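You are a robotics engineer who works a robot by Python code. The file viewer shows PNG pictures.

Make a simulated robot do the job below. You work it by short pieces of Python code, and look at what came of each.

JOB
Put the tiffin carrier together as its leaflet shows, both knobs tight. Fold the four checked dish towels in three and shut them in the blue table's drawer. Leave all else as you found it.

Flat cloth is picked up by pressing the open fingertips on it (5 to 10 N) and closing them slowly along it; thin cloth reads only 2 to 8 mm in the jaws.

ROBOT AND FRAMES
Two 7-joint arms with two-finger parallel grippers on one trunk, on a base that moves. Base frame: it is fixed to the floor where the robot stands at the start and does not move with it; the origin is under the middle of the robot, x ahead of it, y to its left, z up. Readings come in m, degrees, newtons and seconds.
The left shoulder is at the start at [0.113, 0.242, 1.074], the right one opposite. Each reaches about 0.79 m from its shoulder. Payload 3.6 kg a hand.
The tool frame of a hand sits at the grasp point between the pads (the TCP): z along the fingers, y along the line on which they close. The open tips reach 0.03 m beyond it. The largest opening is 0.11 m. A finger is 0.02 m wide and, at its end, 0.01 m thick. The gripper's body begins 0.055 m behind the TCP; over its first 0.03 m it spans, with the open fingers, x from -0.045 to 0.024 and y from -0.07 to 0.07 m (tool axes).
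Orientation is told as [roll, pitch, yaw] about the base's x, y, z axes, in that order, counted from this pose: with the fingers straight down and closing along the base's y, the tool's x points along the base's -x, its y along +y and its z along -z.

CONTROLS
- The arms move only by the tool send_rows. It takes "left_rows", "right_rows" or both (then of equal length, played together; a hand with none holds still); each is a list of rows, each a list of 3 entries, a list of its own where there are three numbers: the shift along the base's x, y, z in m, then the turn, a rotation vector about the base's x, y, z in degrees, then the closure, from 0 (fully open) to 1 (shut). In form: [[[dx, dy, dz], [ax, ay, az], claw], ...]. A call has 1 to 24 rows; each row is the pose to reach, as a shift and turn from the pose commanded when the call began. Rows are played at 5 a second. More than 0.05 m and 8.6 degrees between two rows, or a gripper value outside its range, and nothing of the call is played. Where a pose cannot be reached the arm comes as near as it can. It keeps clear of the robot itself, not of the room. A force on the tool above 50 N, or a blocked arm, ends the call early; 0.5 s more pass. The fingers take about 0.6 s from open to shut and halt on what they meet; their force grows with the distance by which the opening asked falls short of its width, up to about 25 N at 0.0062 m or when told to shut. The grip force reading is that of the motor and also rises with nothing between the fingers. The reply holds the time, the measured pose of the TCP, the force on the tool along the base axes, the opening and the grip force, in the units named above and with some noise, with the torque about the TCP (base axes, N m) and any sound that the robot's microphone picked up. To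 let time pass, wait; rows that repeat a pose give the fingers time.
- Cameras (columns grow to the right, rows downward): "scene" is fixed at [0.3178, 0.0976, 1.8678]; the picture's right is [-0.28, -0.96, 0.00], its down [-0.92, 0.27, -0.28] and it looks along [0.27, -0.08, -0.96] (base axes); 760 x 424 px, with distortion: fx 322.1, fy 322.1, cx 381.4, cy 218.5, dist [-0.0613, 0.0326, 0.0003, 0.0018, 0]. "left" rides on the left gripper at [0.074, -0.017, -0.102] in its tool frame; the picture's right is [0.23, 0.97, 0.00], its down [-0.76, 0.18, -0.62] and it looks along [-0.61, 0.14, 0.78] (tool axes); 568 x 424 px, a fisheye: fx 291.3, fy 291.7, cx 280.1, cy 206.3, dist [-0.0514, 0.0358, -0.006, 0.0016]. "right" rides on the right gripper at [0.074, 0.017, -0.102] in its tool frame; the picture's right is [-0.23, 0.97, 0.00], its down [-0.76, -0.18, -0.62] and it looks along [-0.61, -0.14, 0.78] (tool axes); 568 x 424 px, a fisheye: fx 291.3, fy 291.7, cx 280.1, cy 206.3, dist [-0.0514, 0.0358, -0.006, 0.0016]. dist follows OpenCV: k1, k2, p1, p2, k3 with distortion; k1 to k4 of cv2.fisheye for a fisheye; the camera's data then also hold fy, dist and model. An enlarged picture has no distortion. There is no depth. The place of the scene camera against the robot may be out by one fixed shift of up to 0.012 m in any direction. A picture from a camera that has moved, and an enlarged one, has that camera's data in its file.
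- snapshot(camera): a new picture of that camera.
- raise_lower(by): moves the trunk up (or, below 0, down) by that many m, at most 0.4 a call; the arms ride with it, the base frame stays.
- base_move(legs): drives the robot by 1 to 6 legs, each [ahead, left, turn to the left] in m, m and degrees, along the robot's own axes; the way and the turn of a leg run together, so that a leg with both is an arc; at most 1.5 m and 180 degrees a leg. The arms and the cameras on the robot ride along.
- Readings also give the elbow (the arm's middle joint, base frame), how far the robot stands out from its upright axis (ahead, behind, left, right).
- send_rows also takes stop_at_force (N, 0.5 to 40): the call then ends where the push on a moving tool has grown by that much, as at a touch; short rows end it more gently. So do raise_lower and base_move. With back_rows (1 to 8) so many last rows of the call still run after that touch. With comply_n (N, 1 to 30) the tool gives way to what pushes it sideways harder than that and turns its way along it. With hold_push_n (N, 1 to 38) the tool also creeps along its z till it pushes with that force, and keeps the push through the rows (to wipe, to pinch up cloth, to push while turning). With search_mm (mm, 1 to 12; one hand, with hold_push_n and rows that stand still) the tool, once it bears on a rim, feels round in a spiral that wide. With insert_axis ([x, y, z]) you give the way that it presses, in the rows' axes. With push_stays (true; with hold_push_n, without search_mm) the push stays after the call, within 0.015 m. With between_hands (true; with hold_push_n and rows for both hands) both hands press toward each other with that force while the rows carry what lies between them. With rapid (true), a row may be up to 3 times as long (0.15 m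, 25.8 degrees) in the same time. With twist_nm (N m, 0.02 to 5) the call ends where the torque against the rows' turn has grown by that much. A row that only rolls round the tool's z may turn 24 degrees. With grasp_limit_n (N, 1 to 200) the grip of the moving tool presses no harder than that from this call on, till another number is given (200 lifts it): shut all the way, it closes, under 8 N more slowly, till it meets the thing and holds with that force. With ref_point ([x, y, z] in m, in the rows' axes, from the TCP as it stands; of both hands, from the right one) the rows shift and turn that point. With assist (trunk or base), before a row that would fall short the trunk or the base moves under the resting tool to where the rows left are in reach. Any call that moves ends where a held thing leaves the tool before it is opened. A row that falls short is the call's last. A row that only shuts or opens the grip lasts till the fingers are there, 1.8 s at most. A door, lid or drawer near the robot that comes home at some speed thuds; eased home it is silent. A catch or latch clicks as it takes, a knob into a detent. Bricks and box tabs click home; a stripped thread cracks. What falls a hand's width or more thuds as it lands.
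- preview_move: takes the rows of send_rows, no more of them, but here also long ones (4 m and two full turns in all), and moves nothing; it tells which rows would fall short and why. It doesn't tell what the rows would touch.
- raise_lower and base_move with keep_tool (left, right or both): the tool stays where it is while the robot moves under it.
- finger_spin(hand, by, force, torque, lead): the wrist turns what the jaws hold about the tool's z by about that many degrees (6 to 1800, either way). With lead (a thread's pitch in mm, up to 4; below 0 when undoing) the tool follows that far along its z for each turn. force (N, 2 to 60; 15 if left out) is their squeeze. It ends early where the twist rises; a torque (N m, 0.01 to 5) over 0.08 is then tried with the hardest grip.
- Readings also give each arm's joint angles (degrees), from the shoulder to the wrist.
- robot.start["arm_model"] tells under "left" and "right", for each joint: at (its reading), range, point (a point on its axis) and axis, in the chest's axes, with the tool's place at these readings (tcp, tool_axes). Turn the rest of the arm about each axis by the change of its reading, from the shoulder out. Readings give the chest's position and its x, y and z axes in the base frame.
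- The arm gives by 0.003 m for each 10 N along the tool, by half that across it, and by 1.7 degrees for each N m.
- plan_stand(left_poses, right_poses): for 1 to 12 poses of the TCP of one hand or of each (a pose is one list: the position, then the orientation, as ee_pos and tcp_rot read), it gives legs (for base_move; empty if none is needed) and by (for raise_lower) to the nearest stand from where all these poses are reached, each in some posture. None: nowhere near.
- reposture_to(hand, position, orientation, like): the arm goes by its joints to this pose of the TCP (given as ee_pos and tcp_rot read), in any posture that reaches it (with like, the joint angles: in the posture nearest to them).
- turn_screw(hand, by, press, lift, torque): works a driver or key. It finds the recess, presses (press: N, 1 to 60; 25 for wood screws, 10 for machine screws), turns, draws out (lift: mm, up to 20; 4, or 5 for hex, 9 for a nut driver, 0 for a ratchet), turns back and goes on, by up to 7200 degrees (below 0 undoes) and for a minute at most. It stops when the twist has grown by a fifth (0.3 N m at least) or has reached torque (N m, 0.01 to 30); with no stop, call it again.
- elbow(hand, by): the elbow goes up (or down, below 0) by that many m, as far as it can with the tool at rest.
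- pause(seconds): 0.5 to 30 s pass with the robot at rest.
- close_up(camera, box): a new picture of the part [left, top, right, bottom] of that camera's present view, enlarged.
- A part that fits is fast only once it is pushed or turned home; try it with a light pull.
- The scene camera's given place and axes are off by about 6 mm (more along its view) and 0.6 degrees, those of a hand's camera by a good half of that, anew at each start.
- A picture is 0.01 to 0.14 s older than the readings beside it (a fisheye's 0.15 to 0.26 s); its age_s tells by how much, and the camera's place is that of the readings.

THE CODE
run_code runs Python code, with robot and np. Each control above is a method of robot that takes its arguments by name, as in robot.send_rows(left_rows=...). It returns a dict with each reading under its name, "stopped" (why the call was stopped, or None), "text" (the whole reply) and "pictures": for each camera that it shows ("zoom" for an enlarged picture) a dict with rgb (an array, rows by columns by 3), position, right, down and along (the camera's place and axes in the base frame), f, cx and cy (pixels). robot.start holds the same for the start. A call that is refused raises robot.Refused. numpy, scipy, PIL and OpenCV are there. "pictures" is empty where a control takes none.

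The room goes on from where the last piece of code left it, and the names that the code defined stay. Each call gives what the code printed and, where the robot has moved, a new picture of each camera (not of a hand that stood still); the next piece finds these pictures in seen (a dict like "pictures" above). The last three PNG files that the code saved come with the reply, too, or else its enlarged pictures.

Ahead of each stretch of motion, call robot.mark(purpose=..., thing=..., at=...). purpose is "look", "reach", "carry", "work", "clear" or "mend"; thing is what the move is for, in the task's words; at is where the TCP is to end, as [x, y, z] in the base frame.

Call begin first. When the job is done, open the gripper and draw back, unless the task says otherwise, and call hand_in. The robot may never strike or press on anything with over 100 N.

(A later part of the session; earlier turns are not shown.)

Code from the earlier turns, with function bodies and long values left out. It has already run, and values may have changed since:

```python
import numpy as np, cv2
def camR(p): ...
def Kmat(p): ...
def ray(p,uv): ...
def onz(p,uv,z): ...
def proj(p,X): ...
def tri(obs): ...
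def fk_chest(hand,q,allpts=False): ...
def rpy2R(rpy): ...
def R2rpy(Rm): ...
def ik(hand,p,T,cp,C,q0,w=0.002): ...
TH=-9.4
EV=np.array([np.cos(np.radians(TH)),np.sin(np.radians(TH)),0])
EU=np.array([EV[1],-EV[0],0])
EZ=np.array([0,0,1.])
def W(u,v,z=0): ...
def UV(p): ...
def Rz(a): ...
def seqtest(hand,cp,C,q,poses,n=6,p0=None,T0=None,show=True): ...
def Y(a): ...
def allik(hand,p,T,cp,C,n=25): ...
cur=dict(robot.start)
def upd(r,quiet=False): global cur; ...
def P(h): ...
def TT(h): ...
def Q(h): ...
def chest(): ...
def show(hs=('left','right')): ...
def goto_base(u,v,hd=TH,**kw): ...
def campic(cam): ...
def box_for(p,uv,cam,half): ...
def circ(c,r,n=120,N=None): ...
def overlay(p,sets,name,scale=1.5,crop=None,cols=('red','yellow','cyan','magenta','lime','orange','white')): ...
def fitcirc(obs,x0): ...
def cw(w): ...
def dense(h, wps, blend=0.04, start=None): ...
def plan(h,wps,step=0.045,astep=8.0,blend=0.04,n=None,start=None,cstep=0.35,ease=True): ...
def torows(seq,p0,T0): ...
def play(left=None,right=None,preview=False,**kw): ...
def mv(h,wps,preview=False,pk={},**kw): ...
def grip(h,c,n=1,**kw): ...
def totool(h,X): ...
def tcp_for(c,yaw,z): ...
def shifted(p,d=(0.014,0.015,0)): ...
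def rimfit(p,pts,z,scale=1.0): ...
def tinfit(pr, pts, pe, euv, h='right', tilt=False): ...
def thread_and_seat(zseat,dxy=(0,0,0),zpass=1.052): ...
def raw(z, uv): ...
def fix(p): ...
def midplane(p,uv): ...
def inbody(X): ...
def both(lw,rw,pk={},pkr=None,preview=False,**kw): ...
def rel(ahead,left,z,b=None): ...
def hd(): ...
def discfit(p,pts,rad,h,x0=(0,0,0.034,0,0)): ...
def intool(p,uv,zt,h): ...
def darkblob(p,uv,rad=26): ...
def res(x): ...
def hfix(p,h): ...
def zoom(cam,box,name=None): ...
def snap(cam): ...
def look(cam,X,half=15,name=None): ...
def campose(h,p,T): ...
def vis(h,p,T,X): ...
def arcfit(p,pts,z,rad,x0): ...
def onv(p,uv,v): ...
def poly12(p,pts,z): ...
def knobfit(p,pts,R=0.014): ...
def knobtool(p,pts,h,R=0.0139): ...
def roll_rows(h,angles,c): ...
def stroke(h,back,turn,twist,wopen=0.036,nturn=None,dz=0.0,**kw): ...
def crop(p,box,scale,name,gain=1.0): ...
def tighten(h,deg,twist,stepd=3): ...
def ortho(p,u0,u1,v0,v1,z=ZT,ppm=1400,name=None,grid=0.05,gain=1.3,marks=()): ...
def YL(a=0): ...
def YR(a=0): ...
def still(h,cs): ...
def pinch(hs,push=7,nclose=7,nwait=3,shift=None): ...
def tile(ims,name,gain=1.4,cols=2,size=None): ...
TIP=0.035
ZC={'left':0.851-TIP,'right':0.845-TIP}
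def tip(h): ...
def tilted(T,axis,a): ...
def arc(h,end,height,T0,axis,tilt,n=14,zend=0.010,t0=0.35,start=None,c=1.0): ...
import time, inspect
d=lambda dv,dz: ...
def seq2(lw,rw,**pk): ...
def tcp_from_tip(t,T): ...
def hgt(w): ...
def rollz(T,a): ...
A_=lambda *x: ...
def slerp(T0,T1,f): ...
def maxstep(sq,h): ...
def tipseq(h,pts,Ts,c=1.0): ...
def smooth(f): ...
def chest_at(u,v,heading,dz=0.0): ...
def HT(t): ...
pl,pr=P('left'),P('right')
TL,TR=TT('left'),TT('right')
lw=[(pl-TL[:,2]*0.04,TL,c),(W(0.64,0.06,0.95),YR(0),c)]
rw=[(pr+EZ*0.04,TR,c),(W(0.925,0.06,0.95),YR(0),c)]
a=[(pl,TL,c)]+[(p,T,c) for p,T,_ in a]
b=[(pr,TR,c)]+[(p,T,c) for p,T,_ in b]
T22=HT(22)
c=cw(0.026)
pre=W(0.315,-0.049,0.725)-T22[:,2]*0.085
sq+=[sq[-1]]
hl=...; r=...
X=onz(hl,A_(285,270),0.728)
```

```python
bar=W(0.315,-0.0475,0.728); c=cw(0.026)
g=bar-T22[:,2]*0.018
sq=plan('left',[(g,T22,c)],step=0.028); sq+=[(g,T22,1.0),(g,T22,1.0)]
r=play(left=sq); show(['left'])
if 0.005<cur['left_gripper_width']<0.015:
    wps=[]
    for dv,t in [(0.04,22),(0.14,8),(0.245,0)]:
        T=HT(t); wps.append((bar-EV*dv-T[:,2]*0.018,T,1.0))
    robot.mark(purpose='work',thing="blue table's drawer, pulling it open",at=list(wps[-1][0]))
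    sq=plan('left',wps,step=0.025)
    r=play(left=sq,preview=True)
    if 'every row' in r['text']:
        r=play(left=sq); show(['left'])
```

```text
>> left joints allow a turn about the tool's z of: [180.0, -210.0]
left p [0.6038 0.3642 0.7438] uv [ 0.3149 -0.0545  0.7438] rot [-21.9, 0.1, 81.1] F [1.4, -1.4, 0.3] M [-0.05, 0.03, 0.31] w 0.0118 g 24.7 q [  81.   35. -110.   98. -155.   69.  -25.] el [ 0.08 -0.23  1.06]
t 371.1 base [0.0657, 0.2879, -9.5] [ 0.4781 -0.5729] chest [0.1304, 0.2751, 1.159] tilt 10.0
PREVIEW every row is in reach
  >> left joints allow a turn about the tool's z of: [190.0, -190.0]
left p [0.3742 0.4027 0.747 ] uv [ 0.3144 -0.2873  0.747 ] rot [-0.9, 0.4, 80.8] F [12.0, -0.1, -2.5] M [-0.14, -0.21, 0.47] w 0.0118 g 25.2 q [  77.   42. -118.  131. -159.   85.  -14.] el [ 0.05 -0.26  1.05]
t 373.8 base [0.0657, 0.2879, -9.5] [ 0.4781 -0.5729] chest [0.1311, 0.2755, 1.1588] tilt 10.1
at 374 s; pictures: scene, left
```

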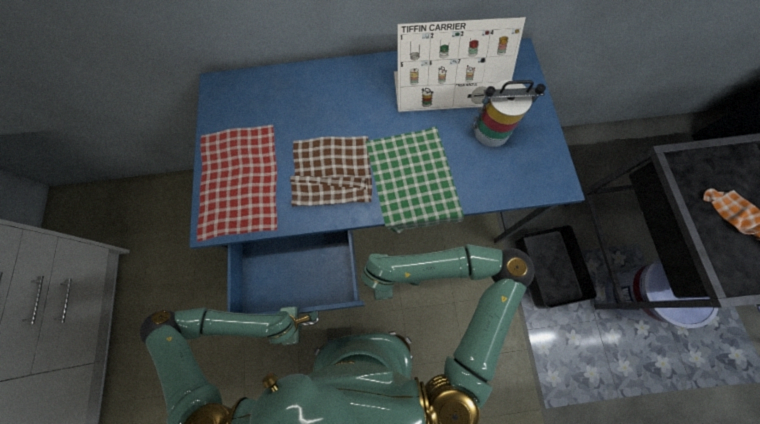

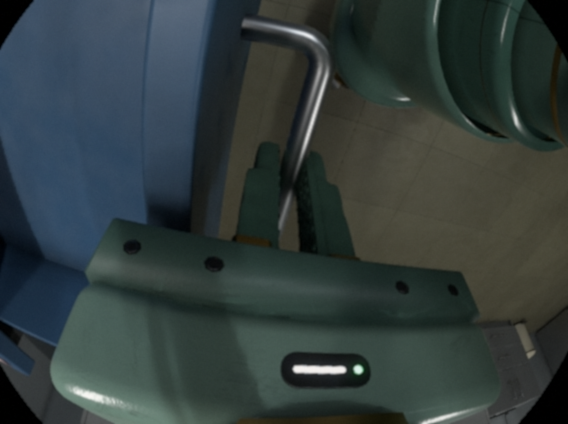

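```python
sb_=zoom('scene',[270,120,390,225]); ortho(sb_,0.30,0.68,0.05,0.40,z=0.815,ppm=1800,name='z1.png')
sd_=zoom('scene',[210,215,380,325]); ortho(sd_,0.03,0.60,-0.33,0.05,z=0.68,ppm=1400,name='z2.png')
for (u,v,hh) in [(0.42,-0.49,TH),(0.41,-0.50,TH+3)]:
    cp,C=chest_at(u,v,hh); print('stand',u,v,hh)
    seqtest('left',cp,C,Q('left'),[('pinch',W(0.355,0.13,0.85),YR(-3)),('up',W(0.355,0.1,1.15),YR(0)),('over',W(0.19,-0.17,1.05),YR(0)),('rev',W(0.19,-0.03,0.85),YR(0)),('rel',W(0.19,-0.175,0.735),YR(0))])
    seqtest('right',cp,C,Q('right'),[('pinch',W(0.592,0.115,0.845),YR(-3)),('up',W(0.592,0.1,1.15),YR(0)),('over',W(0.426,-0.17,1.05),YR(0)),('rev',W(0.426,-0.03,0.85),YR(0)),('rel',W(0.426,-0.175,0.735),YR(0))])
```

```text
stand 0.42 -0.49 -9.4
pinch    [  92.    4. -100.   47. -115.   91.  -77.] e 0.0000 0.0 worst 0.0000 elbow [ 0.19 -0.09  1.11]
up       [ 125.    6. -101.   52. -108.  123.  -88.] e 0.0000 0.0 worst 0.0000 elbow [ 0.17 -0.12  1.28]
over     [ 151.   59. -125.  142.  -94.   93.  -45.] e 0.0012 0.3 worst 0.0012 elbow [-0.07 -0.28  1.29]
rev      [ 115.   42. -132.  110. -108.   66.  -44.] e 0.0000 0.0 worst 0.0000 elbow [-0.01 -0.16  1.2 ]
rel      [  95.   46. -139.  126. -147.   62.  -11.] e 0.0000 0.0 worst 0.0000 elbow [-0.03 -0.18  1.11]
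pinch    [  94.   23. -103.   65. -114.   87.  110.] e 0.0000 0.0 worst 0.0000 elbow [ 0.76 -0.11  1.12]
up       [ 128.   22. -105.   63. -107.  121.   88.] e 0.0000 0.0 worst 0.0000 elbow [ 0.75 -0.14  1.29]
over     [ 114.   13.  -85.  122. -109.  109.  164.] e 0.0000 0.0 worst 0.0000 elbow [ 0.71 -0.1   1.23]
rev      [  94.   11. -104.   92. -123.   89.  146.] e 0.0000 0.0 worst 0.0000 elbow [ 0.7  -0.1   1.12]
rel      [  76.   11. -112.  107. -147.   88.  170.] e 0.0000 0.0 worst 0.0000 elbow [ 0.7  -0.12  1.02]
stand 0.41 -0.5 -6.4
pinch    [  90.  -10.  -99.   23. -115.   93.  -90.] e 0.0000 0.0 worst 0.0000 elbow [ 0.23 -0.13  1.1 ]
up       [ 123.   -5. -102.   35. -110.  127.  -97.] e 0.0000 0.0 worst 0.0000 elbow [ 0.21 -0.14  1.27]
over     [ 115.   56.  -86.  138. -111.  116.  -49.] e 0.0000 0.0 worst 0.0000 elbow [-0.09 -0.25  1.21]
rev      [  91.   43.  -99.  104. -128.   92.  -57.] e 0.0000 0.0 worst 0.0000 elbow [-0.04 -0.19  1.11]
rel      [  72.   50. -108.  122. -152.   82.  -34.] e 0.0000 0.0 worst 0.0000 elbow [-0.06 -0.25  1.04]
pinch    [  94.   28. -103.   66. -114.   87.  110.] e 0.0000 0.0 worst 0.0000 elbow [ 0.75 -0.11  1.12]
up       [ 129.   27. -107.   65. -108.  121.   87.] e 0.0000 0.0 worst 0.0000 elbow [ 0.75 -0.14  1.29]
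over     [ 115.   19.  -86.  124. -109.  109.  164.] e 0.0000 0.0 worst 0.0000 elbow [ 0.71 -0.1   1.23]
rev      [  95.   17. -104.   95. -123.   89.  146.] e 0.0000 0.0 worst 0.0000 elbow [ 0.7  -0.09  1.12]
rel      [  76.   16. -111.  110. -149.   88.  170.] e 0.0000 0.0 worst 0.0000 elbow [ 0.7  -0.12  1.02]
at 374 s; pictures: z1.png, z2.png
```

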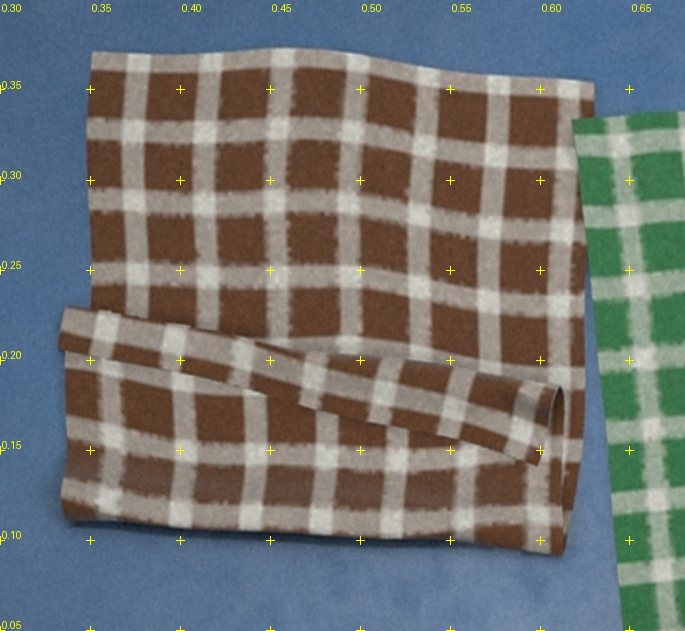

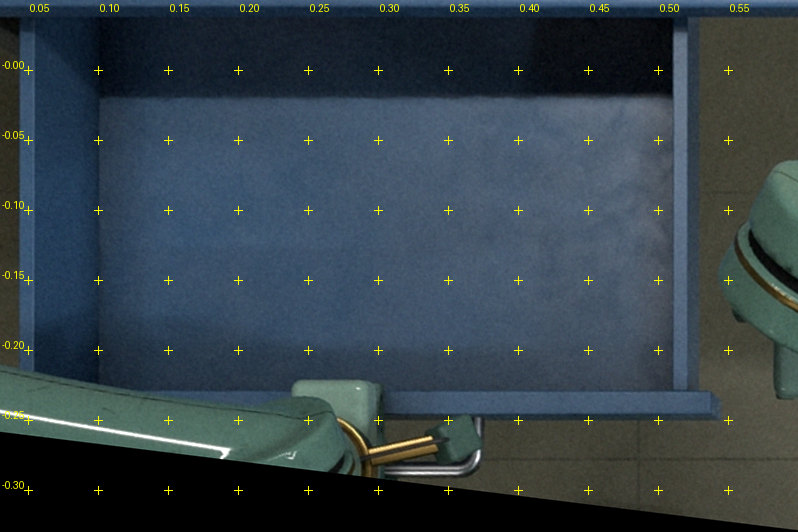

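```python
pl=P('left'); TL=TT('left'); c=cw(0.03)
robot.mark(purpose='clear',thing="blue table's drawer handle",at=list(pl+EZ*0.12))
p0=pl+EV*0.003
lw=[(p0+EZ*0.10,TL,c),(W(0.37,-0.10,0.91),YR(-2),c),(W(0.403,0.047,0.905),YR(-3.5),c)]
rw=[(W(0.639,0.032,0.90),YR(-3.5),c)]
a,b=seq2(lw,rw)
a=[(p0,TL,cw(0.026))]+[(p,T,c if i>1 else cw(0.026)) for i,(p,T,_) in enumerate(a)]; b=[(P('right'),TT('right'),c)]+b
r=play(left=a,right=b,preview=True)
if 'every row' in r['text']:
    r=play(left=a,right=b)
    robot.mark(purpose='reach',thing='brown checked towel',at=list(W(0.356,0.13,0.85)))
    r=goto_base(0.431,-0.49,TH); print(r['stopped']); show()
```

```text
PREVIEW every row is in reach
  >> left joints allow a turn about the tool's z of: [90.0, -260.0]
  >> right joints allow a turn about the tool's z of: [80.0, -280.0]
None
left p [0.7725 0.2938 0.9052] uv [0.3568 0.1234 0.9052] rot [0.9, 0.1, 76.7] F [0.2, -0.2, 0.4] M [0.03, 0.05, 0.01] w 0.0298 g 0.1 q [  99.    8. -102.   54. -112.   96.  -78.] el [ 0.17 -0.09  1.15]
right p [0.7232 0.0631 0.9009] uv [0.5925 0.1125 0.9009] rot [-0.1, 0.1, 77.4] F [0.2, 0.2, -0.4] M [-0.03, 0.05, 0.01] w 0.03 g 0.1 q [  99.   23. -102.   68. -114.   94.  110.] el [ 0.77 -0.11  1.15]
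t 379.7 base [0.1545, 0.3174, -9.3] [ 0.4345 -0.4901] chest [0.2182, 0.3075, 1.159] tilt 10.0
at 380 s; pictures: scene, right, left
```

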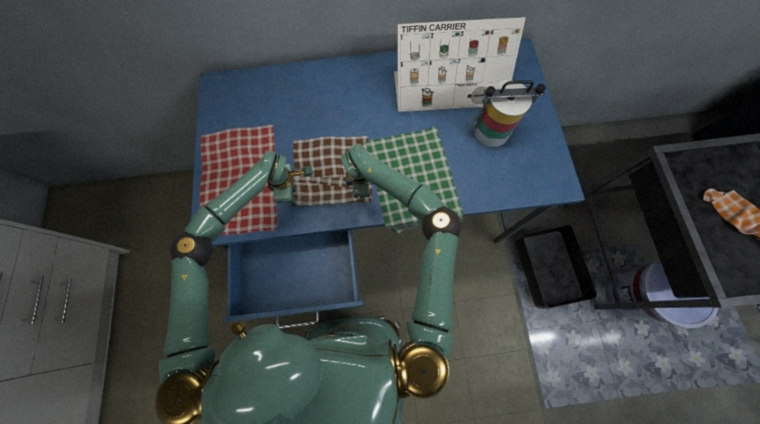

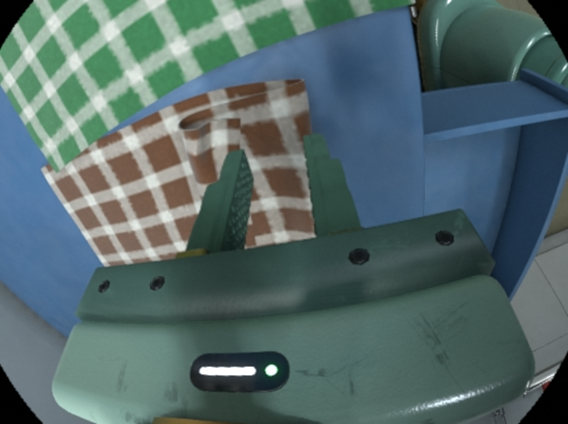

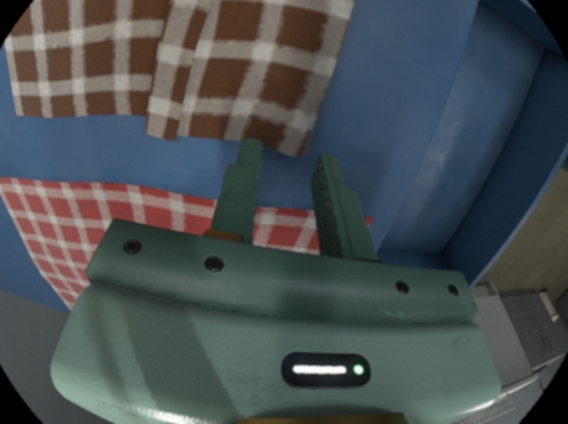

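```python
def hview(h,u,v,z=None,half=0.06,px=90):
    z=ZC[h]+0.002 if z is None else z
    p=look(h,W(u,v,z),half=px)
    return ortho(p,u-half,u+half,v-half,v+half,z=z,ppm=560/(2*half),grid=0.02,gain=1.5)[:558,:558]
tile([hview('left',0.355,0.13),hview('right',0.595,0.115)],'z1.png',gain=1.0)
```

```text
at 380 s; pictures: z1.png
```

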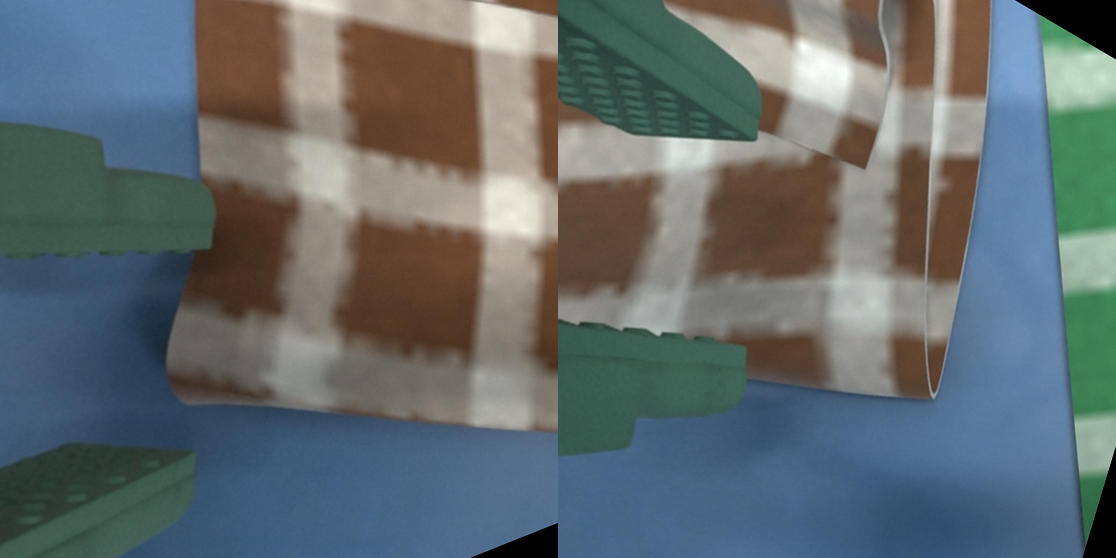

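```python
c=cw(0.029)
a,b=seq2([(W(0.358,0.1215,ZC['left']+TIP+0.007),YR(-3),c)],[(W(0.594,0.1115,ZC['right']+TIP+0.007),YR(-3),c)],step=0.03)
r=play(left=a,right=b)
r=pinch(['left','right'],push=7,nclose=3,nwait=3)
tile([look('left',tip('left'),half=90),look('right',tip('right'),half=90)],'z1.png',gain=1.5)
```

```text
>> left joints allow a turn about the tool's z of: [100.0, -260.0]
  >> right joints allow a turn about the tool's z of: [80.0, -280.0]
[]
left p [0.7702 0.2931 0.8533] uv [0.3579 0.1213 0.8533] rot [0.1, 0.1, 77.5] F [-0.7, 0.6, 7.2] M [0.04, 0.0, 0.01] w 0.0026 g 12.7 q [  93.    7. -102.   52. -113.   90.  -75.] el [ 0.18 -0.1   1.11]
right p [0.7215 0.063  0.845 ] uv [0.5929 0.1108 0.845 ] rot [-0.1, 0.2, 77.7] F [-0.6, -0.2, 6.4] M [-0.07, 0.11, -0.01] w 0.0029 g 3.4 q [  93.   22. -102.   65. -116.   88.  111.] el [ 0.76 -0.11  1.11]
t 387.2 base [0.1545, 0.3174, -9.3] [ 0.4345 -0.4901] chest [0.2172, 0.308, 1.1588] tilt 10.0
at 387 s; pictures: scene, right, left, z1.png
```

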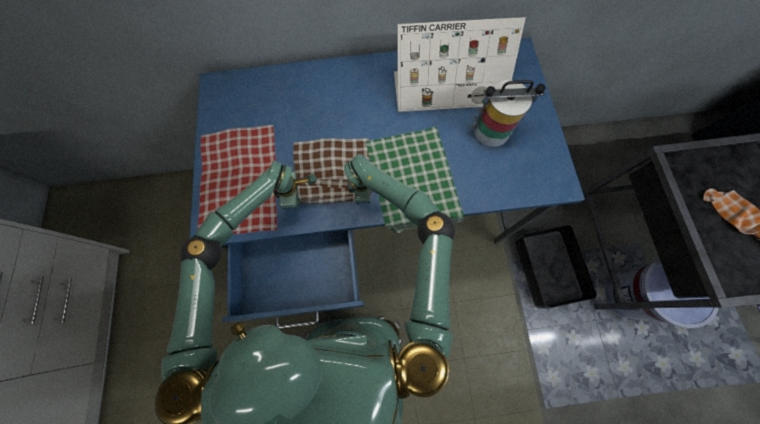

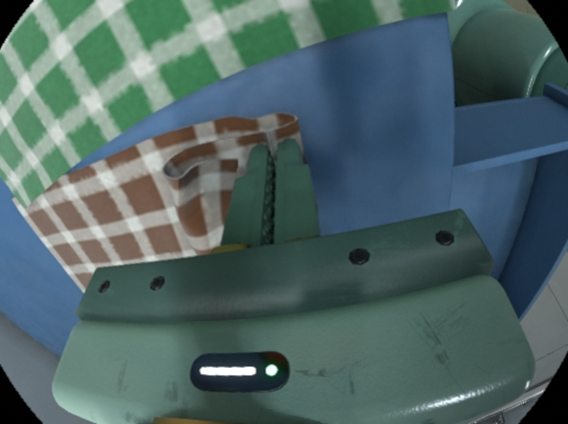

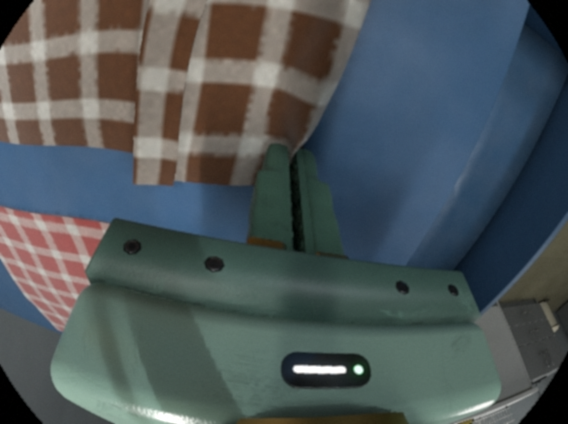

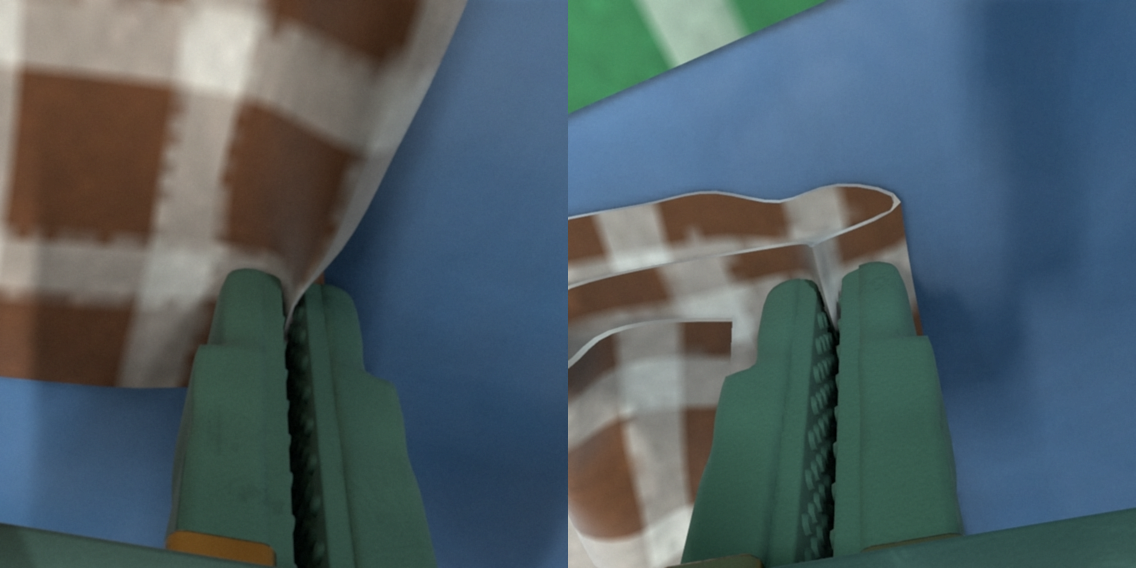

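```python
robot.mark(purpose='carry',thing='brown checked towel',at=list(W(0.45,0.08,1.17)))
DZL,DZR=ZC['left']-0.812,ZC['right']-0.812
a,b=seq2([(W(0.350,0.122,1.0+DZL),YR(-2),1.0),(W(0.327,0.085,1.175+DZL),YR(0),1.0)],[(W(0.586,0.115,1.0+DZR),YR(-2),1.0),(W(0.564,0.085,1.175+DZR),YR(0),1.0)],step=0.035)
a+=[a[-1]]; b+=[b[-1]]
r=play(left=a,right=b,preview=True)
if 'every row' in r['text']:
    r=play(left=a,right=b); show()
    tile([look('scene',W(0.445,0.085,1.0),half=70)],'z1.png',cols=1,gain=1.5)
```

```text
PREVIEW every row is in reach
  >> left joints allow a turn about the tool's z of: [80.0, -280.0]
  >> right joints allow a turn about the tool's z of: [80.0, -260.0]
left p [0.7402 0.3296 1.1763] uv [0.3268 0.0857 1.1763] rot [-0.1, -0.1, 80.5] F [0.2, -0.2, -0.3] M [0.0, 0.05, -0.01] w 0.0026 g 12.2 q [ 130.   13. -105.   59. -104.  123.  -89.] el [ 0.15 -0.13  1.31]
right p [0.7017 0.0951 1.1694] uv [0.5644 0.086  1.1694] rot [0.3, -0.3, 80.3] F [0.5, 0.3, -0.7] M [0.0, 0.08, 0.0] w 0.0029 g 3.5 q [ 129.   17. -103.   62. -107.  124.   91.] el [ 0.74 -0.14  1.3 ]
t 390.0 base [0.1545, 0.3174, -9.3] [ 0.4345 -0.4901] chest [0.2188, 0.3077, 1.1585] tilt 10.0
at 390 s; pictures: scene, right, left, z1.png
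```

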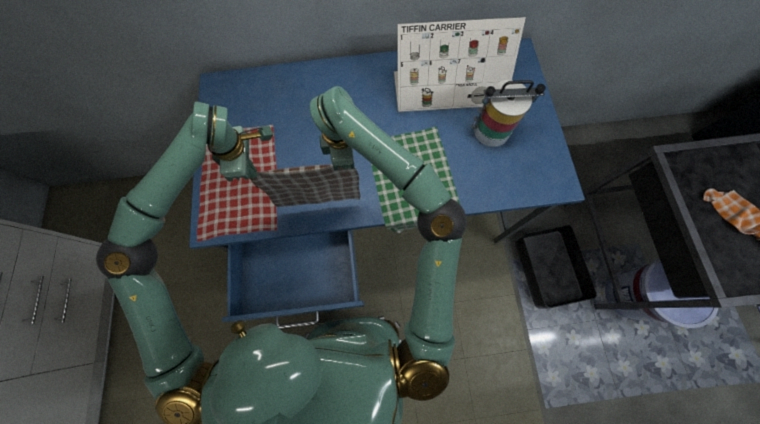

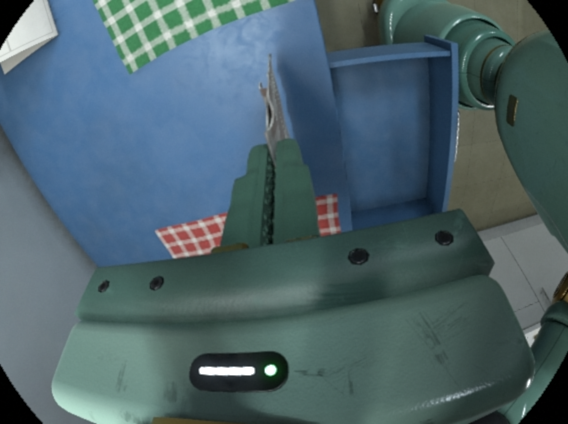

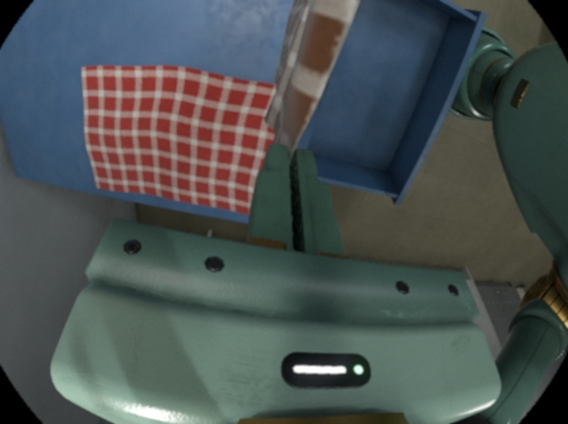

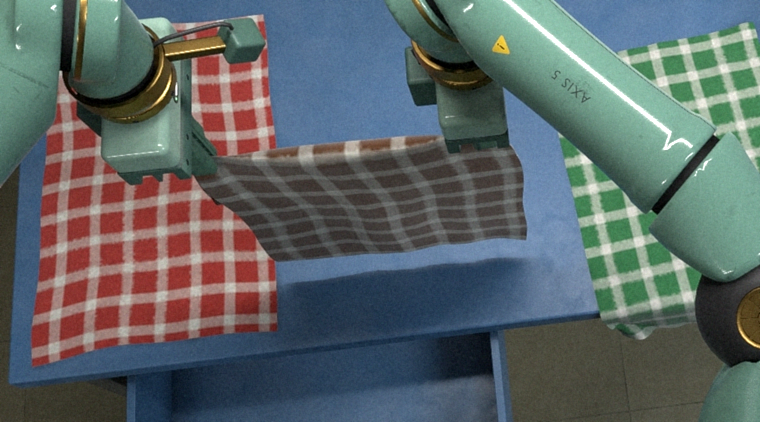

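```python
time.sleep(3)
m1=zoom('right',[215,40,335,160]); m2=look('scene',W(0.445,0.085,0.95),half=55)
m3=zoom('left',[290,100,450,230]); m4=zoom('right',[380,20,480,240])
m5=zoom('scene',[215,225,375,325])
tile([m1,m3],'z1.png',gain=1.5); tile([m2,m5],'z2.png',gain=1.6,cols=1); tile([m4],'z3.png',gain=1.6,cols=1)
```

```text
at 393 s; pictures: z1.png, z2.png, z3.png
```

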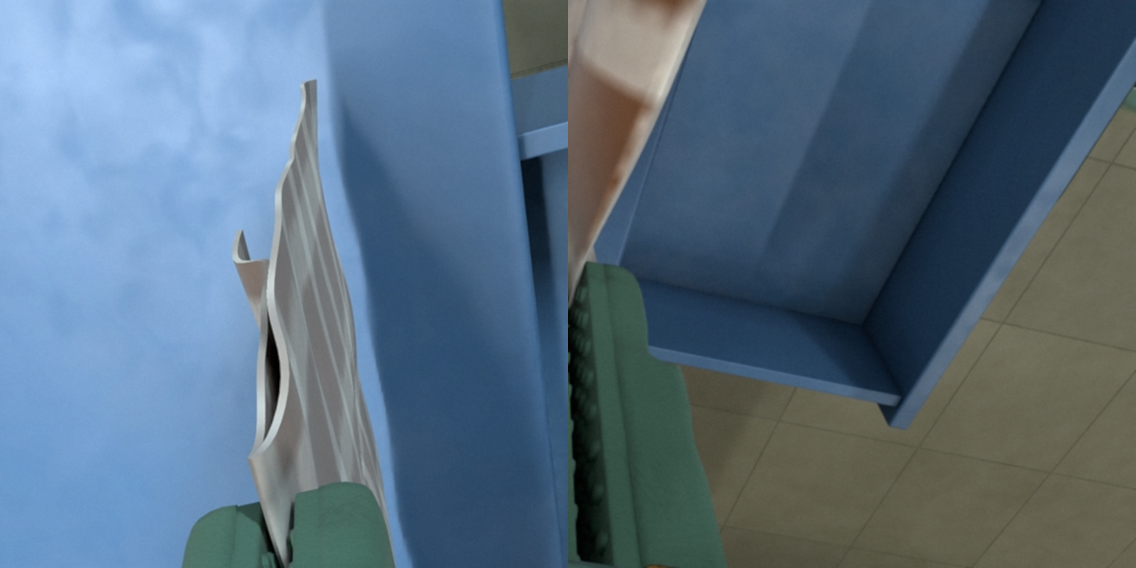

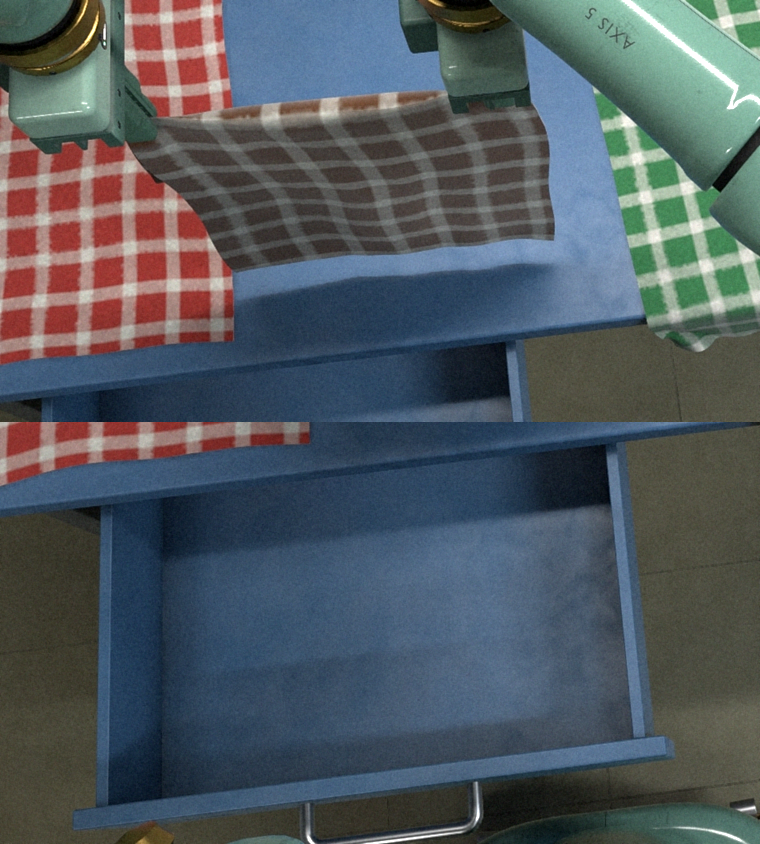

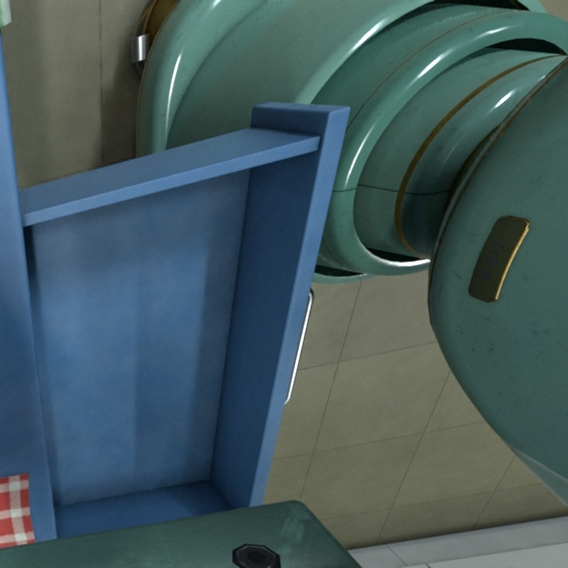

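```python
fl=[(m3,A_(862-568,324)),(m4,A_(211,480)),(m5,A_(162,798-422))]
for idx in [(0,1,2),(0,1),(0,2),(1,2)]:
    X,e=tri([fl[i] for i in idx]); print('floor corner',idx,np.round(UV(X),4),np.round(e,4))
tp=[(m3,A_(900-568,397)),(m5,A_(108,806-422))]
X,e=tri(tp); print('wall top',np.round(UV(X),4),np.round(e,4))
# floor height: point straight under the wall's top corner
for p,uv in fl:
    o=np.array(p['position']); dd=ray(p,uv)[0]; t=((X-o)[:2]@dd[:2])/(dd[:2]@dd[:2]); print('  under top',np.round(UV(o+dd*t),4))
X,e=tri([(m1,A_(307,82)),(m2,A_(555,239))]); print('long right',np.round(UV(X),4),np.round(e,4),'below tips',tip('right')[2]-X[2])
vv=UV(X)[1]
def onv(p,uv,v):
    o=np.array(p['position']); dd=ray(p,uv)[0]; return o+dd*(v-UV(o)[1])/(dd@EV)
def onu(p,uv,u):
    o=np.array(p['position']); dd=ray(p,uv)[0]; return o+dd*(u-UV(o)[0])/(dd@EU)
for v_ in (0.075,0.085,0.095): print('long left',v_,np.round(UV(onv(m2,A_(234,271),v_)),4))
for u_ in (0.58,0.585,0.59): print('short right',np.round(UV(onu(m1,A_(241,231),u_)),4))
print(UV(tip('left')),UV(tip('right')))
```

```text
floor corner (0, 1, 2) [ 0.1033 -0.2305  0.6788] [0.0039 0.0043 0.0031]
floor corner (0, 1) [ 0.1016 -0.2337  0.6738] [0.0037 0.0037]
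floor corner (0, 2) [ 0.106  -0.2296  0.6887] [0.0013 0.0013]
floor corner (1, 2) [ 0.0991 -0.23    0.671 ] [0.0023 0.0023]
wall top [ 0.1008 -0.2345  0.7787] [0.0002 0.0002]
  under top [ 0.102  -0.2356  0.6778]
  under top [ 0.0994 -0.2321  0.6688]
  under top [ 0.1014 -0.229   0.681 ]
long right [0.5782 0.0822 0.8422] [0.0001 0.0001] below tips 0.2921586109271722
long left 0.075 [0.3022 0.075  0.8792]
long left 0.085 [0.2935 0.085  0.8515]
long left 0.095 [0.2849 0.095  0.8239]
short right [0.58   0.0956 1.0238]
short right [0.585  0.0932 1.046 ]
short right [0.59   0.0907 1.0682]
[0.3267 0.0858 1.1413] [0.5642 0.0859 1.1344]
at 393 s; pictures: none, as the robot has not moved
```

```python
ZF={'left':0.677,'right':0.671}
def drape_rows(uc,Llong,Lmid,pile=0.0,vrev=-0.025,zrel=0.022,vover=None,nA=12,nB=9,nC=9,T=None):
    # tips path; Llong = cloth hanging below the tips, Lmid = hanging length at the turn
    tl,tr=tip('left'),tip('right'); half=np.linalg.norm((tr-tl)[:2])/2; out={}
    for h,t0,sg in (('left',tl,-1),('right',tr,1)):
        T0=TT(h); T1=YR(0) if T is None else T[h]; zf=ZF[h]+pile; u=uc+sg*half; u0,v0,z0=UV(t0); pts=[]
        vA=vrev-(Llong+0.02-Lmid); zA=zf+Llong+0.02
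        for s in np.linspace(0,1,nA+1)[1:]:
            f=smooth(s); g=smooth(np.clip((s-0.35)/0.65,0,1))*0.75+0.25*np.clip((s-0.35)/0.65,0,1)**2
            pts.append((W(u0+(u-u0)*f,v0+(vA-v0)*f,z0+(zA-z0)*g),slerp(T0,T1,f)))
        for s in np.linspace(0,1,nB+1)[1:]:
            f=0.6*s+0.4*smooth(s); pts.append((W(u,vA+(vrev-vA)*f,zA+(zf+Lmid-zA)*f),T1))
        dv=Lmid-0.003 if vover is None else vover
        for s in np.linspace(0,1,nC+1)[1:]:
            f=0.6*s+0.4*smooth(s); g=min(1,f*dv/(Lmid-zrel)); pts.append((W(u,vrev-dv*f,zf+Lmid-(Lmid-zrel)*g),T1))
        out[h]=[(tcp_from_tip(t,T_),T_,1.0) for t,T_ in pts]
    return out['left'],out['right']
robot.mark(purpose='carry',thing='brown checked towel',at=list(W(0.307,-0.19,1.02)))
r=goto_base(0.325,-0.53,TH); print(r['stopped'])
a,b=drape_rows(0.307,0.290,0.139)
print(maxstep(a,'left'),maxstep(b,'right'))
for i in range(len(a)): print(i,np.round(UV(b[i][0]+b[i][1][:,2]*TIP),3))
r=play(left=a,right=b,preview=True); show()
```

```text
None
(np.float64(0.0385), np.float64(0.0)) (np.float64(0.0384), np.float64(0.1))
0 [0.456 0.042 1.134]
1 [0.455 0.029 1.134]
2 [0.452 0.009 1.134]
3 [ 0.449 -0.016  1.134]
4 [ 0.445 -0.044  1.13 ]
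5 [ 0.441 -0.074  1.116]
6 [ 0.438 -0.105  1.095]
7 [ 0.434 -0.133  1.07 ]
8 [ 0.431 -0.158  1.043]
9 [ 0.428 -0.178  1.017]
10 [ 0.426 -0.191  0.995]
11 [ 0.426 -0.196  0.981]
12 [ 0.426 -0.182  0.967]
13 [ 0.426 -0.165  0.95 ]
14 [ 0.426 -0.144  0.929]
15 [ 0.426 -0.122  0.907]
16 [ 0.426 -0.099  0.884]
17 [ 0.426 -0.077  0.862]
18 [ 0.426 -0.056  0.841]
19 [ 0.426 -0.039  0.824]
20 [ 0.426 -0.025  0.81 ]
21 [ 0.426 -0.036  0.799]
22 [ 0.426 -0.05   0.785]
23 [ 0.426 -0.066  0.769]
24 [ 0.426 -0.084  0.751]
25 [ 0.426 -0.102  0.733]
26 [ 0.426 -0.12   0.715]
27 [ 0.426 -0.136  0.699]
28 [ 0.426 -0.15   0.693]
29 [ 0.426 -0.161  0.693]
PREVIEW every row is in reach
left p [0.7194 0.442  1.1762] uv [0.2193 0.0468 1.1762] rot [-0.1, -0.1, 80.5] F [0.2, -0.4, -0.3] M [0.0, 0.04, 0.0] w 0.0026 g 12.0 q [ 130.   13. -105.   59. -104.  123.  -89.] el [ 0.04 -0.17  1.31]
right p [0.6812 0.2073 1.169 ] uv [0.4571 0.0475 1.169 ] rot [0.4, -0.3, 80.3] F [0.5, 0.3, -0.5] M [0.0, 0.07, 0.01] w 0.0029 g 3.3 q [ 129.   17. -103.   62. -107.  124.   91.] el [ 0.63 -0.17  1.3 ]
t 394.6 base [0.1337, 0.4316, -9.6] [ 0.3252 -0.5293] chest [0.1981, 0.42, 1.1588] tilt 10.1
at 395 s; pictures: scene, right, left
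```

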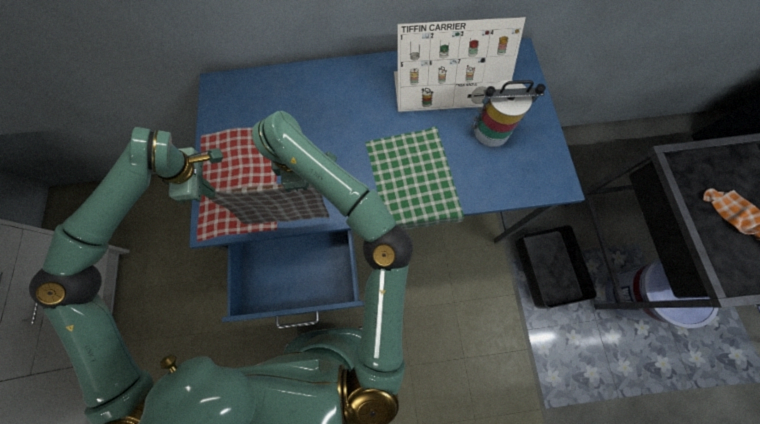

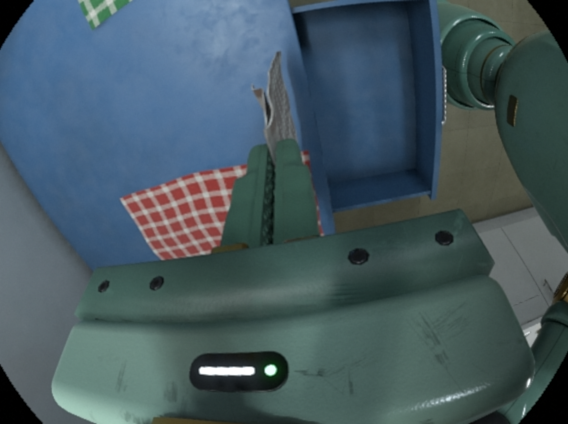

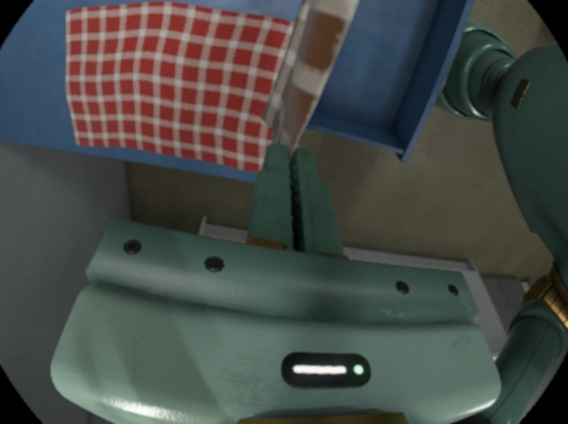

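```python
robot.mark(purpose='work',thing='brown checked towel, folding it in three in the drawer',at=list(b[-1][0]))
r=play(left=a[:21],right=b[:21]); show()
def dview(name,z=0.685):
    p=zoom('scene',[215,215,375,325]); ortho(p,0.08,0.54,-0.26,0.04,z=z,ppm=1800,name=name,gain=1.6); return p
dview('z1.png');
```

```text
>> left joints allow a turn about the tool's z of: [130.0, -250.0]
  >> right joints allow a turn about the tool's z of: [60.0, -310.0]
left p [0.6528 0.4854 0.8508] uv [ 0.1874 -0.0259  0.8508] rot [0.1, 0.0, 80.5] F [0.0, -0.8, 0.3] M [-0.02, 0.03, 0.0] w 0.0026 g 12.6 q [  97.   31. -106.   96. -120.   86.  -49.] el [-0.05 -0.16  1.13]
right p [0.6137 0.2503 0.8449] uv [ 0.4257 -0.0261  0.8449] rot [0.0, 0.0, 80.6] F [0.4, 0.9, -0.4] M [0.0, 0.06, -0.01] w 0.0029 g 3.4 q [  93.   25. -103.   92. -123.   89.  133.] el [ 0.67 -0.15  1.11]
t 399.3 base [0.1337, 0.4317, -9.6] [ 0.3251 -0.5293] chest [0.1978, 0.4207, 1.1588] tilt 10.0
at 399 s; pictures: scene, right, left, z1.png
```

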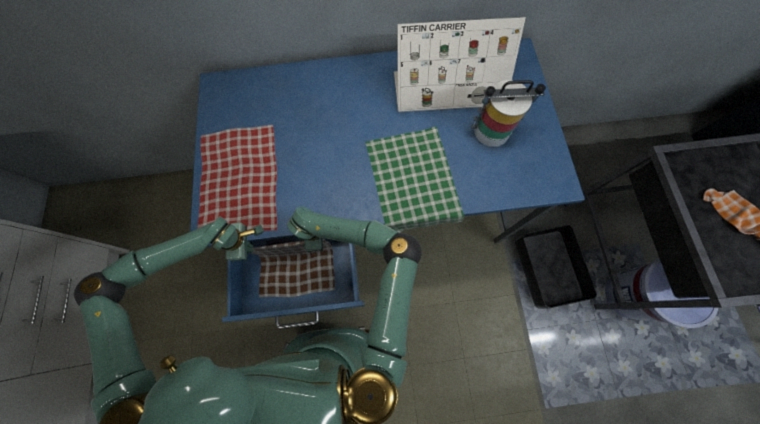

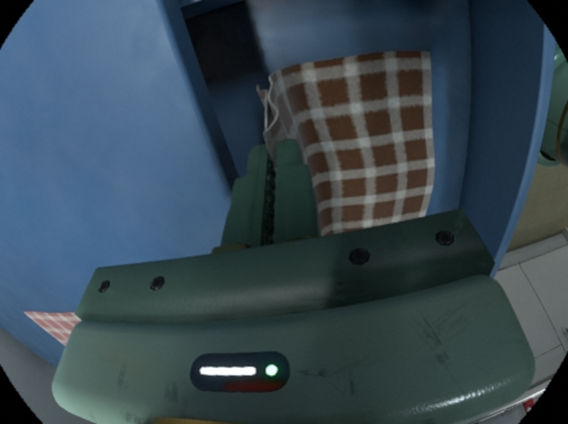

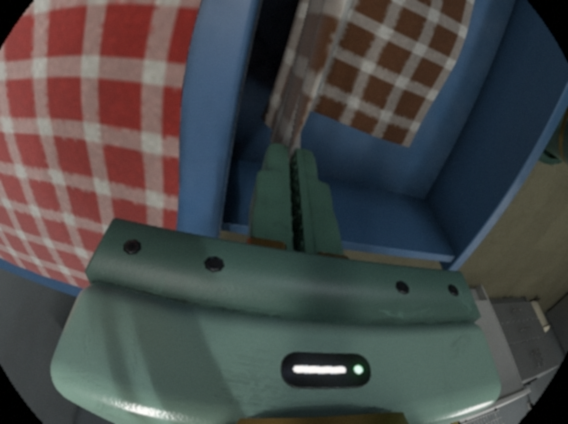

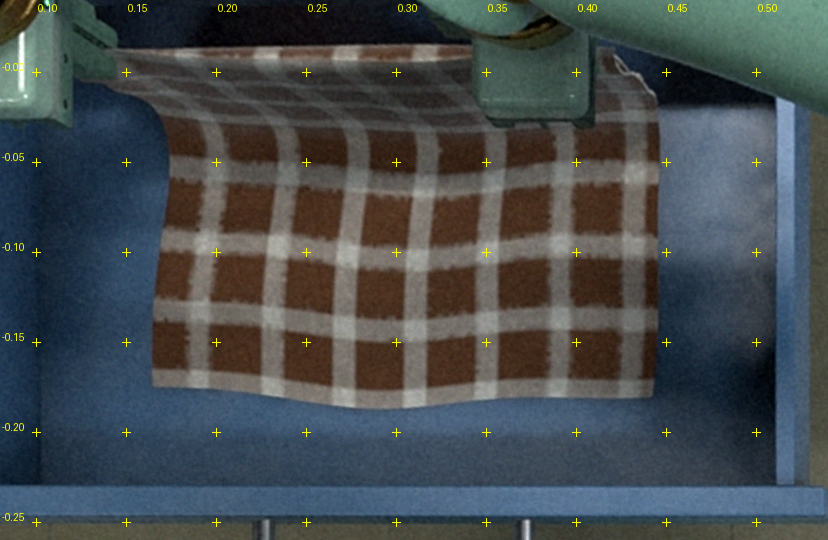

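```python
r=play(left=a[21:]+[a[-1]],right=b[21:]+[b[-1]]); show()
dview('z1.png')
tile([zoom('left',[130,0,400,230]),zoom('right',[130,30,380,230])],'z2.png',gain=1.5)
```

```text
>> left joints allow a turn about the tool's z of: [170.0, -220.0]
  >> right joints allow a turn about the tool's z of: [30.0, -360.0]
left p [0.5198 0.5061 0.7349] uv [ 0.1887 -0.1605  0.7349] rot [-0.1, 0.0, 80.6] F [0.2, -0.3, 0.1] M [-0.02, 0.04, 0.01] w 0.0026 g 11.8 q [  81.   34. -114.  113. -143.   78.  -23.] el [-0.07 -0.19  1.06]
right p [0.4812 0.2727 0.7279] uv [ 0.4252 -0.1605  0.7279] rot [0.1, -0.2, 80.7] F [0.6, 0.4, -0.6] M [0.0, 0.07, 0.0] w 0.0029 g 3.3 q [  78.   28. -111.  109. -144.   81.  158.] el [ 0.69 -0.18  1.04]
t 402.9 base [0.1337, 0.4317, -9.6] [ 0.3251 -0.5293] chest [0.198, 0.4205, 1.1578] tilt 10.1
at 403 s; pictures: scene, right, left, z1.png, z2.png
```

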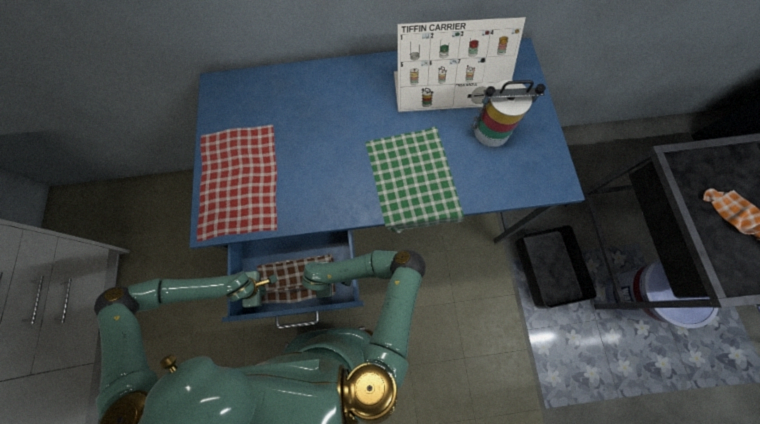

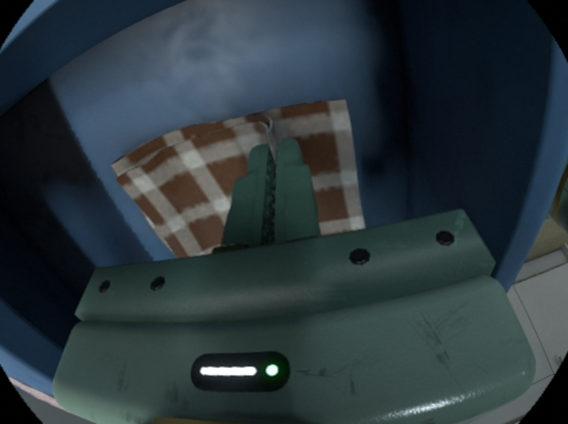

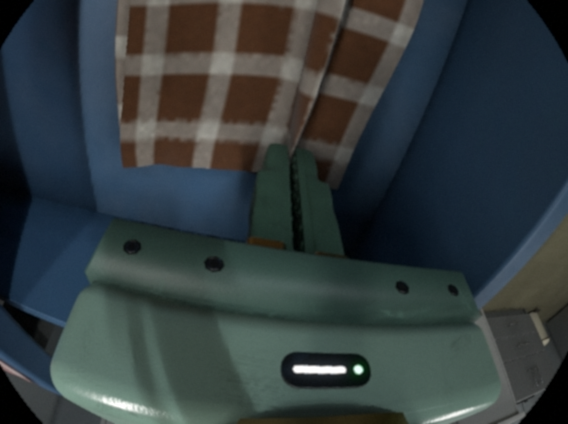

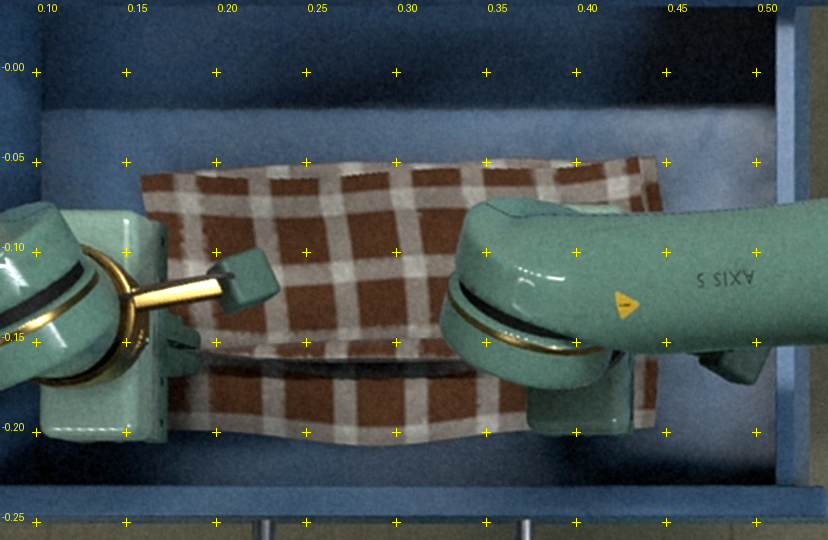

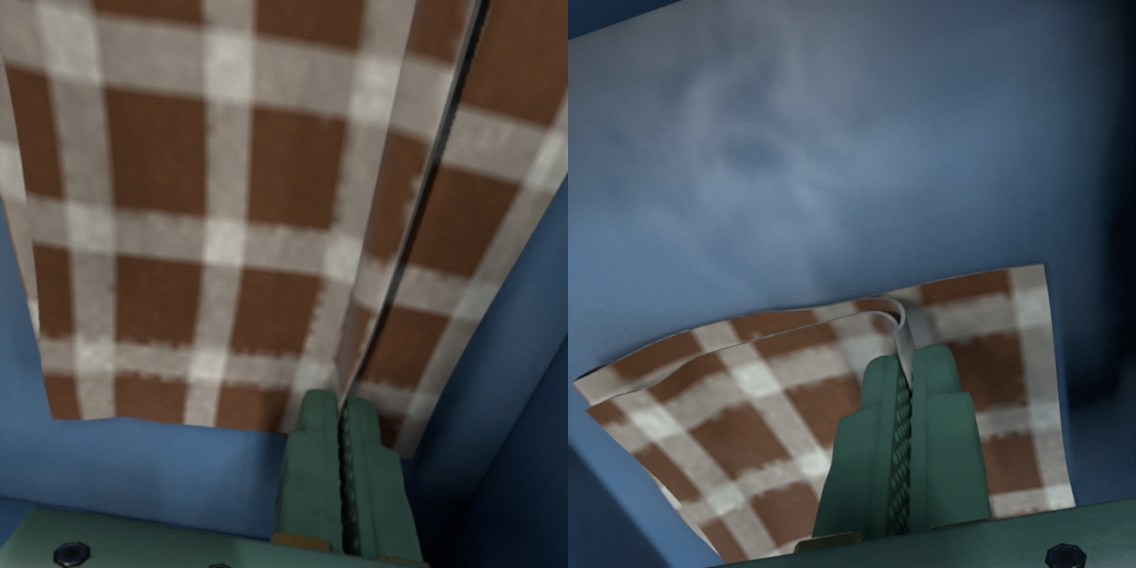

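```python
pl,pr=P('left'),P('right')
a=plan('left',[(pl-EV*0.024,YR(0),1.0)],n=3); b=plan('right',[(pr-EV*0.024,YR(0),1.0)],n=3)
r=play(left=a+[a[-1]],right=b+[b[-1]]); show()
dview('z1.png')
tile([zoom('left',[130,0,400,230]),zoom('right',[130,30,380,230])],'z2.png',gain=1.5)
```

```text
>> left joints allow a turn about the tool's z of: [180.0, -210.0]
  >> right joints allow a turn about the tool's z of: [30.0, -360.0]
left p [0.4962 0.5099 0.7349] uv [ 0.1888 -0.1844  0.7349] rot [0.1, 0.1, 80.7] F [0.1, -1.1, 2.1] M [-0.02, 0.13, 0.01] w 0.0026 g 11.9 q [  80.   35. -116.  117. -146.   79.  -19.] el [-0.07 -0.19  1.05]
right p [0.4576 0.2764 0.7281] uv [ 0.4254 -0.1844  0.7281] rot [-0.3, 0.3, 80.7] F [2.3, 0.3, -0.1] M [0.02, 0.2, 0.04] w 0.0029 g 3.1 q [  78.   28. -114.  113. -147.   82.  162.] el [ 0.69 -0.18  1.04]
t 404.1 base [0.1337, 0.4317, -9.6] [ 0.3251 -0.5293] chest [0.1978, 0.4204, 1.1587] tilt 10.0
at 404 s; pictures: scene, right, left, z1.png, z2.png
```

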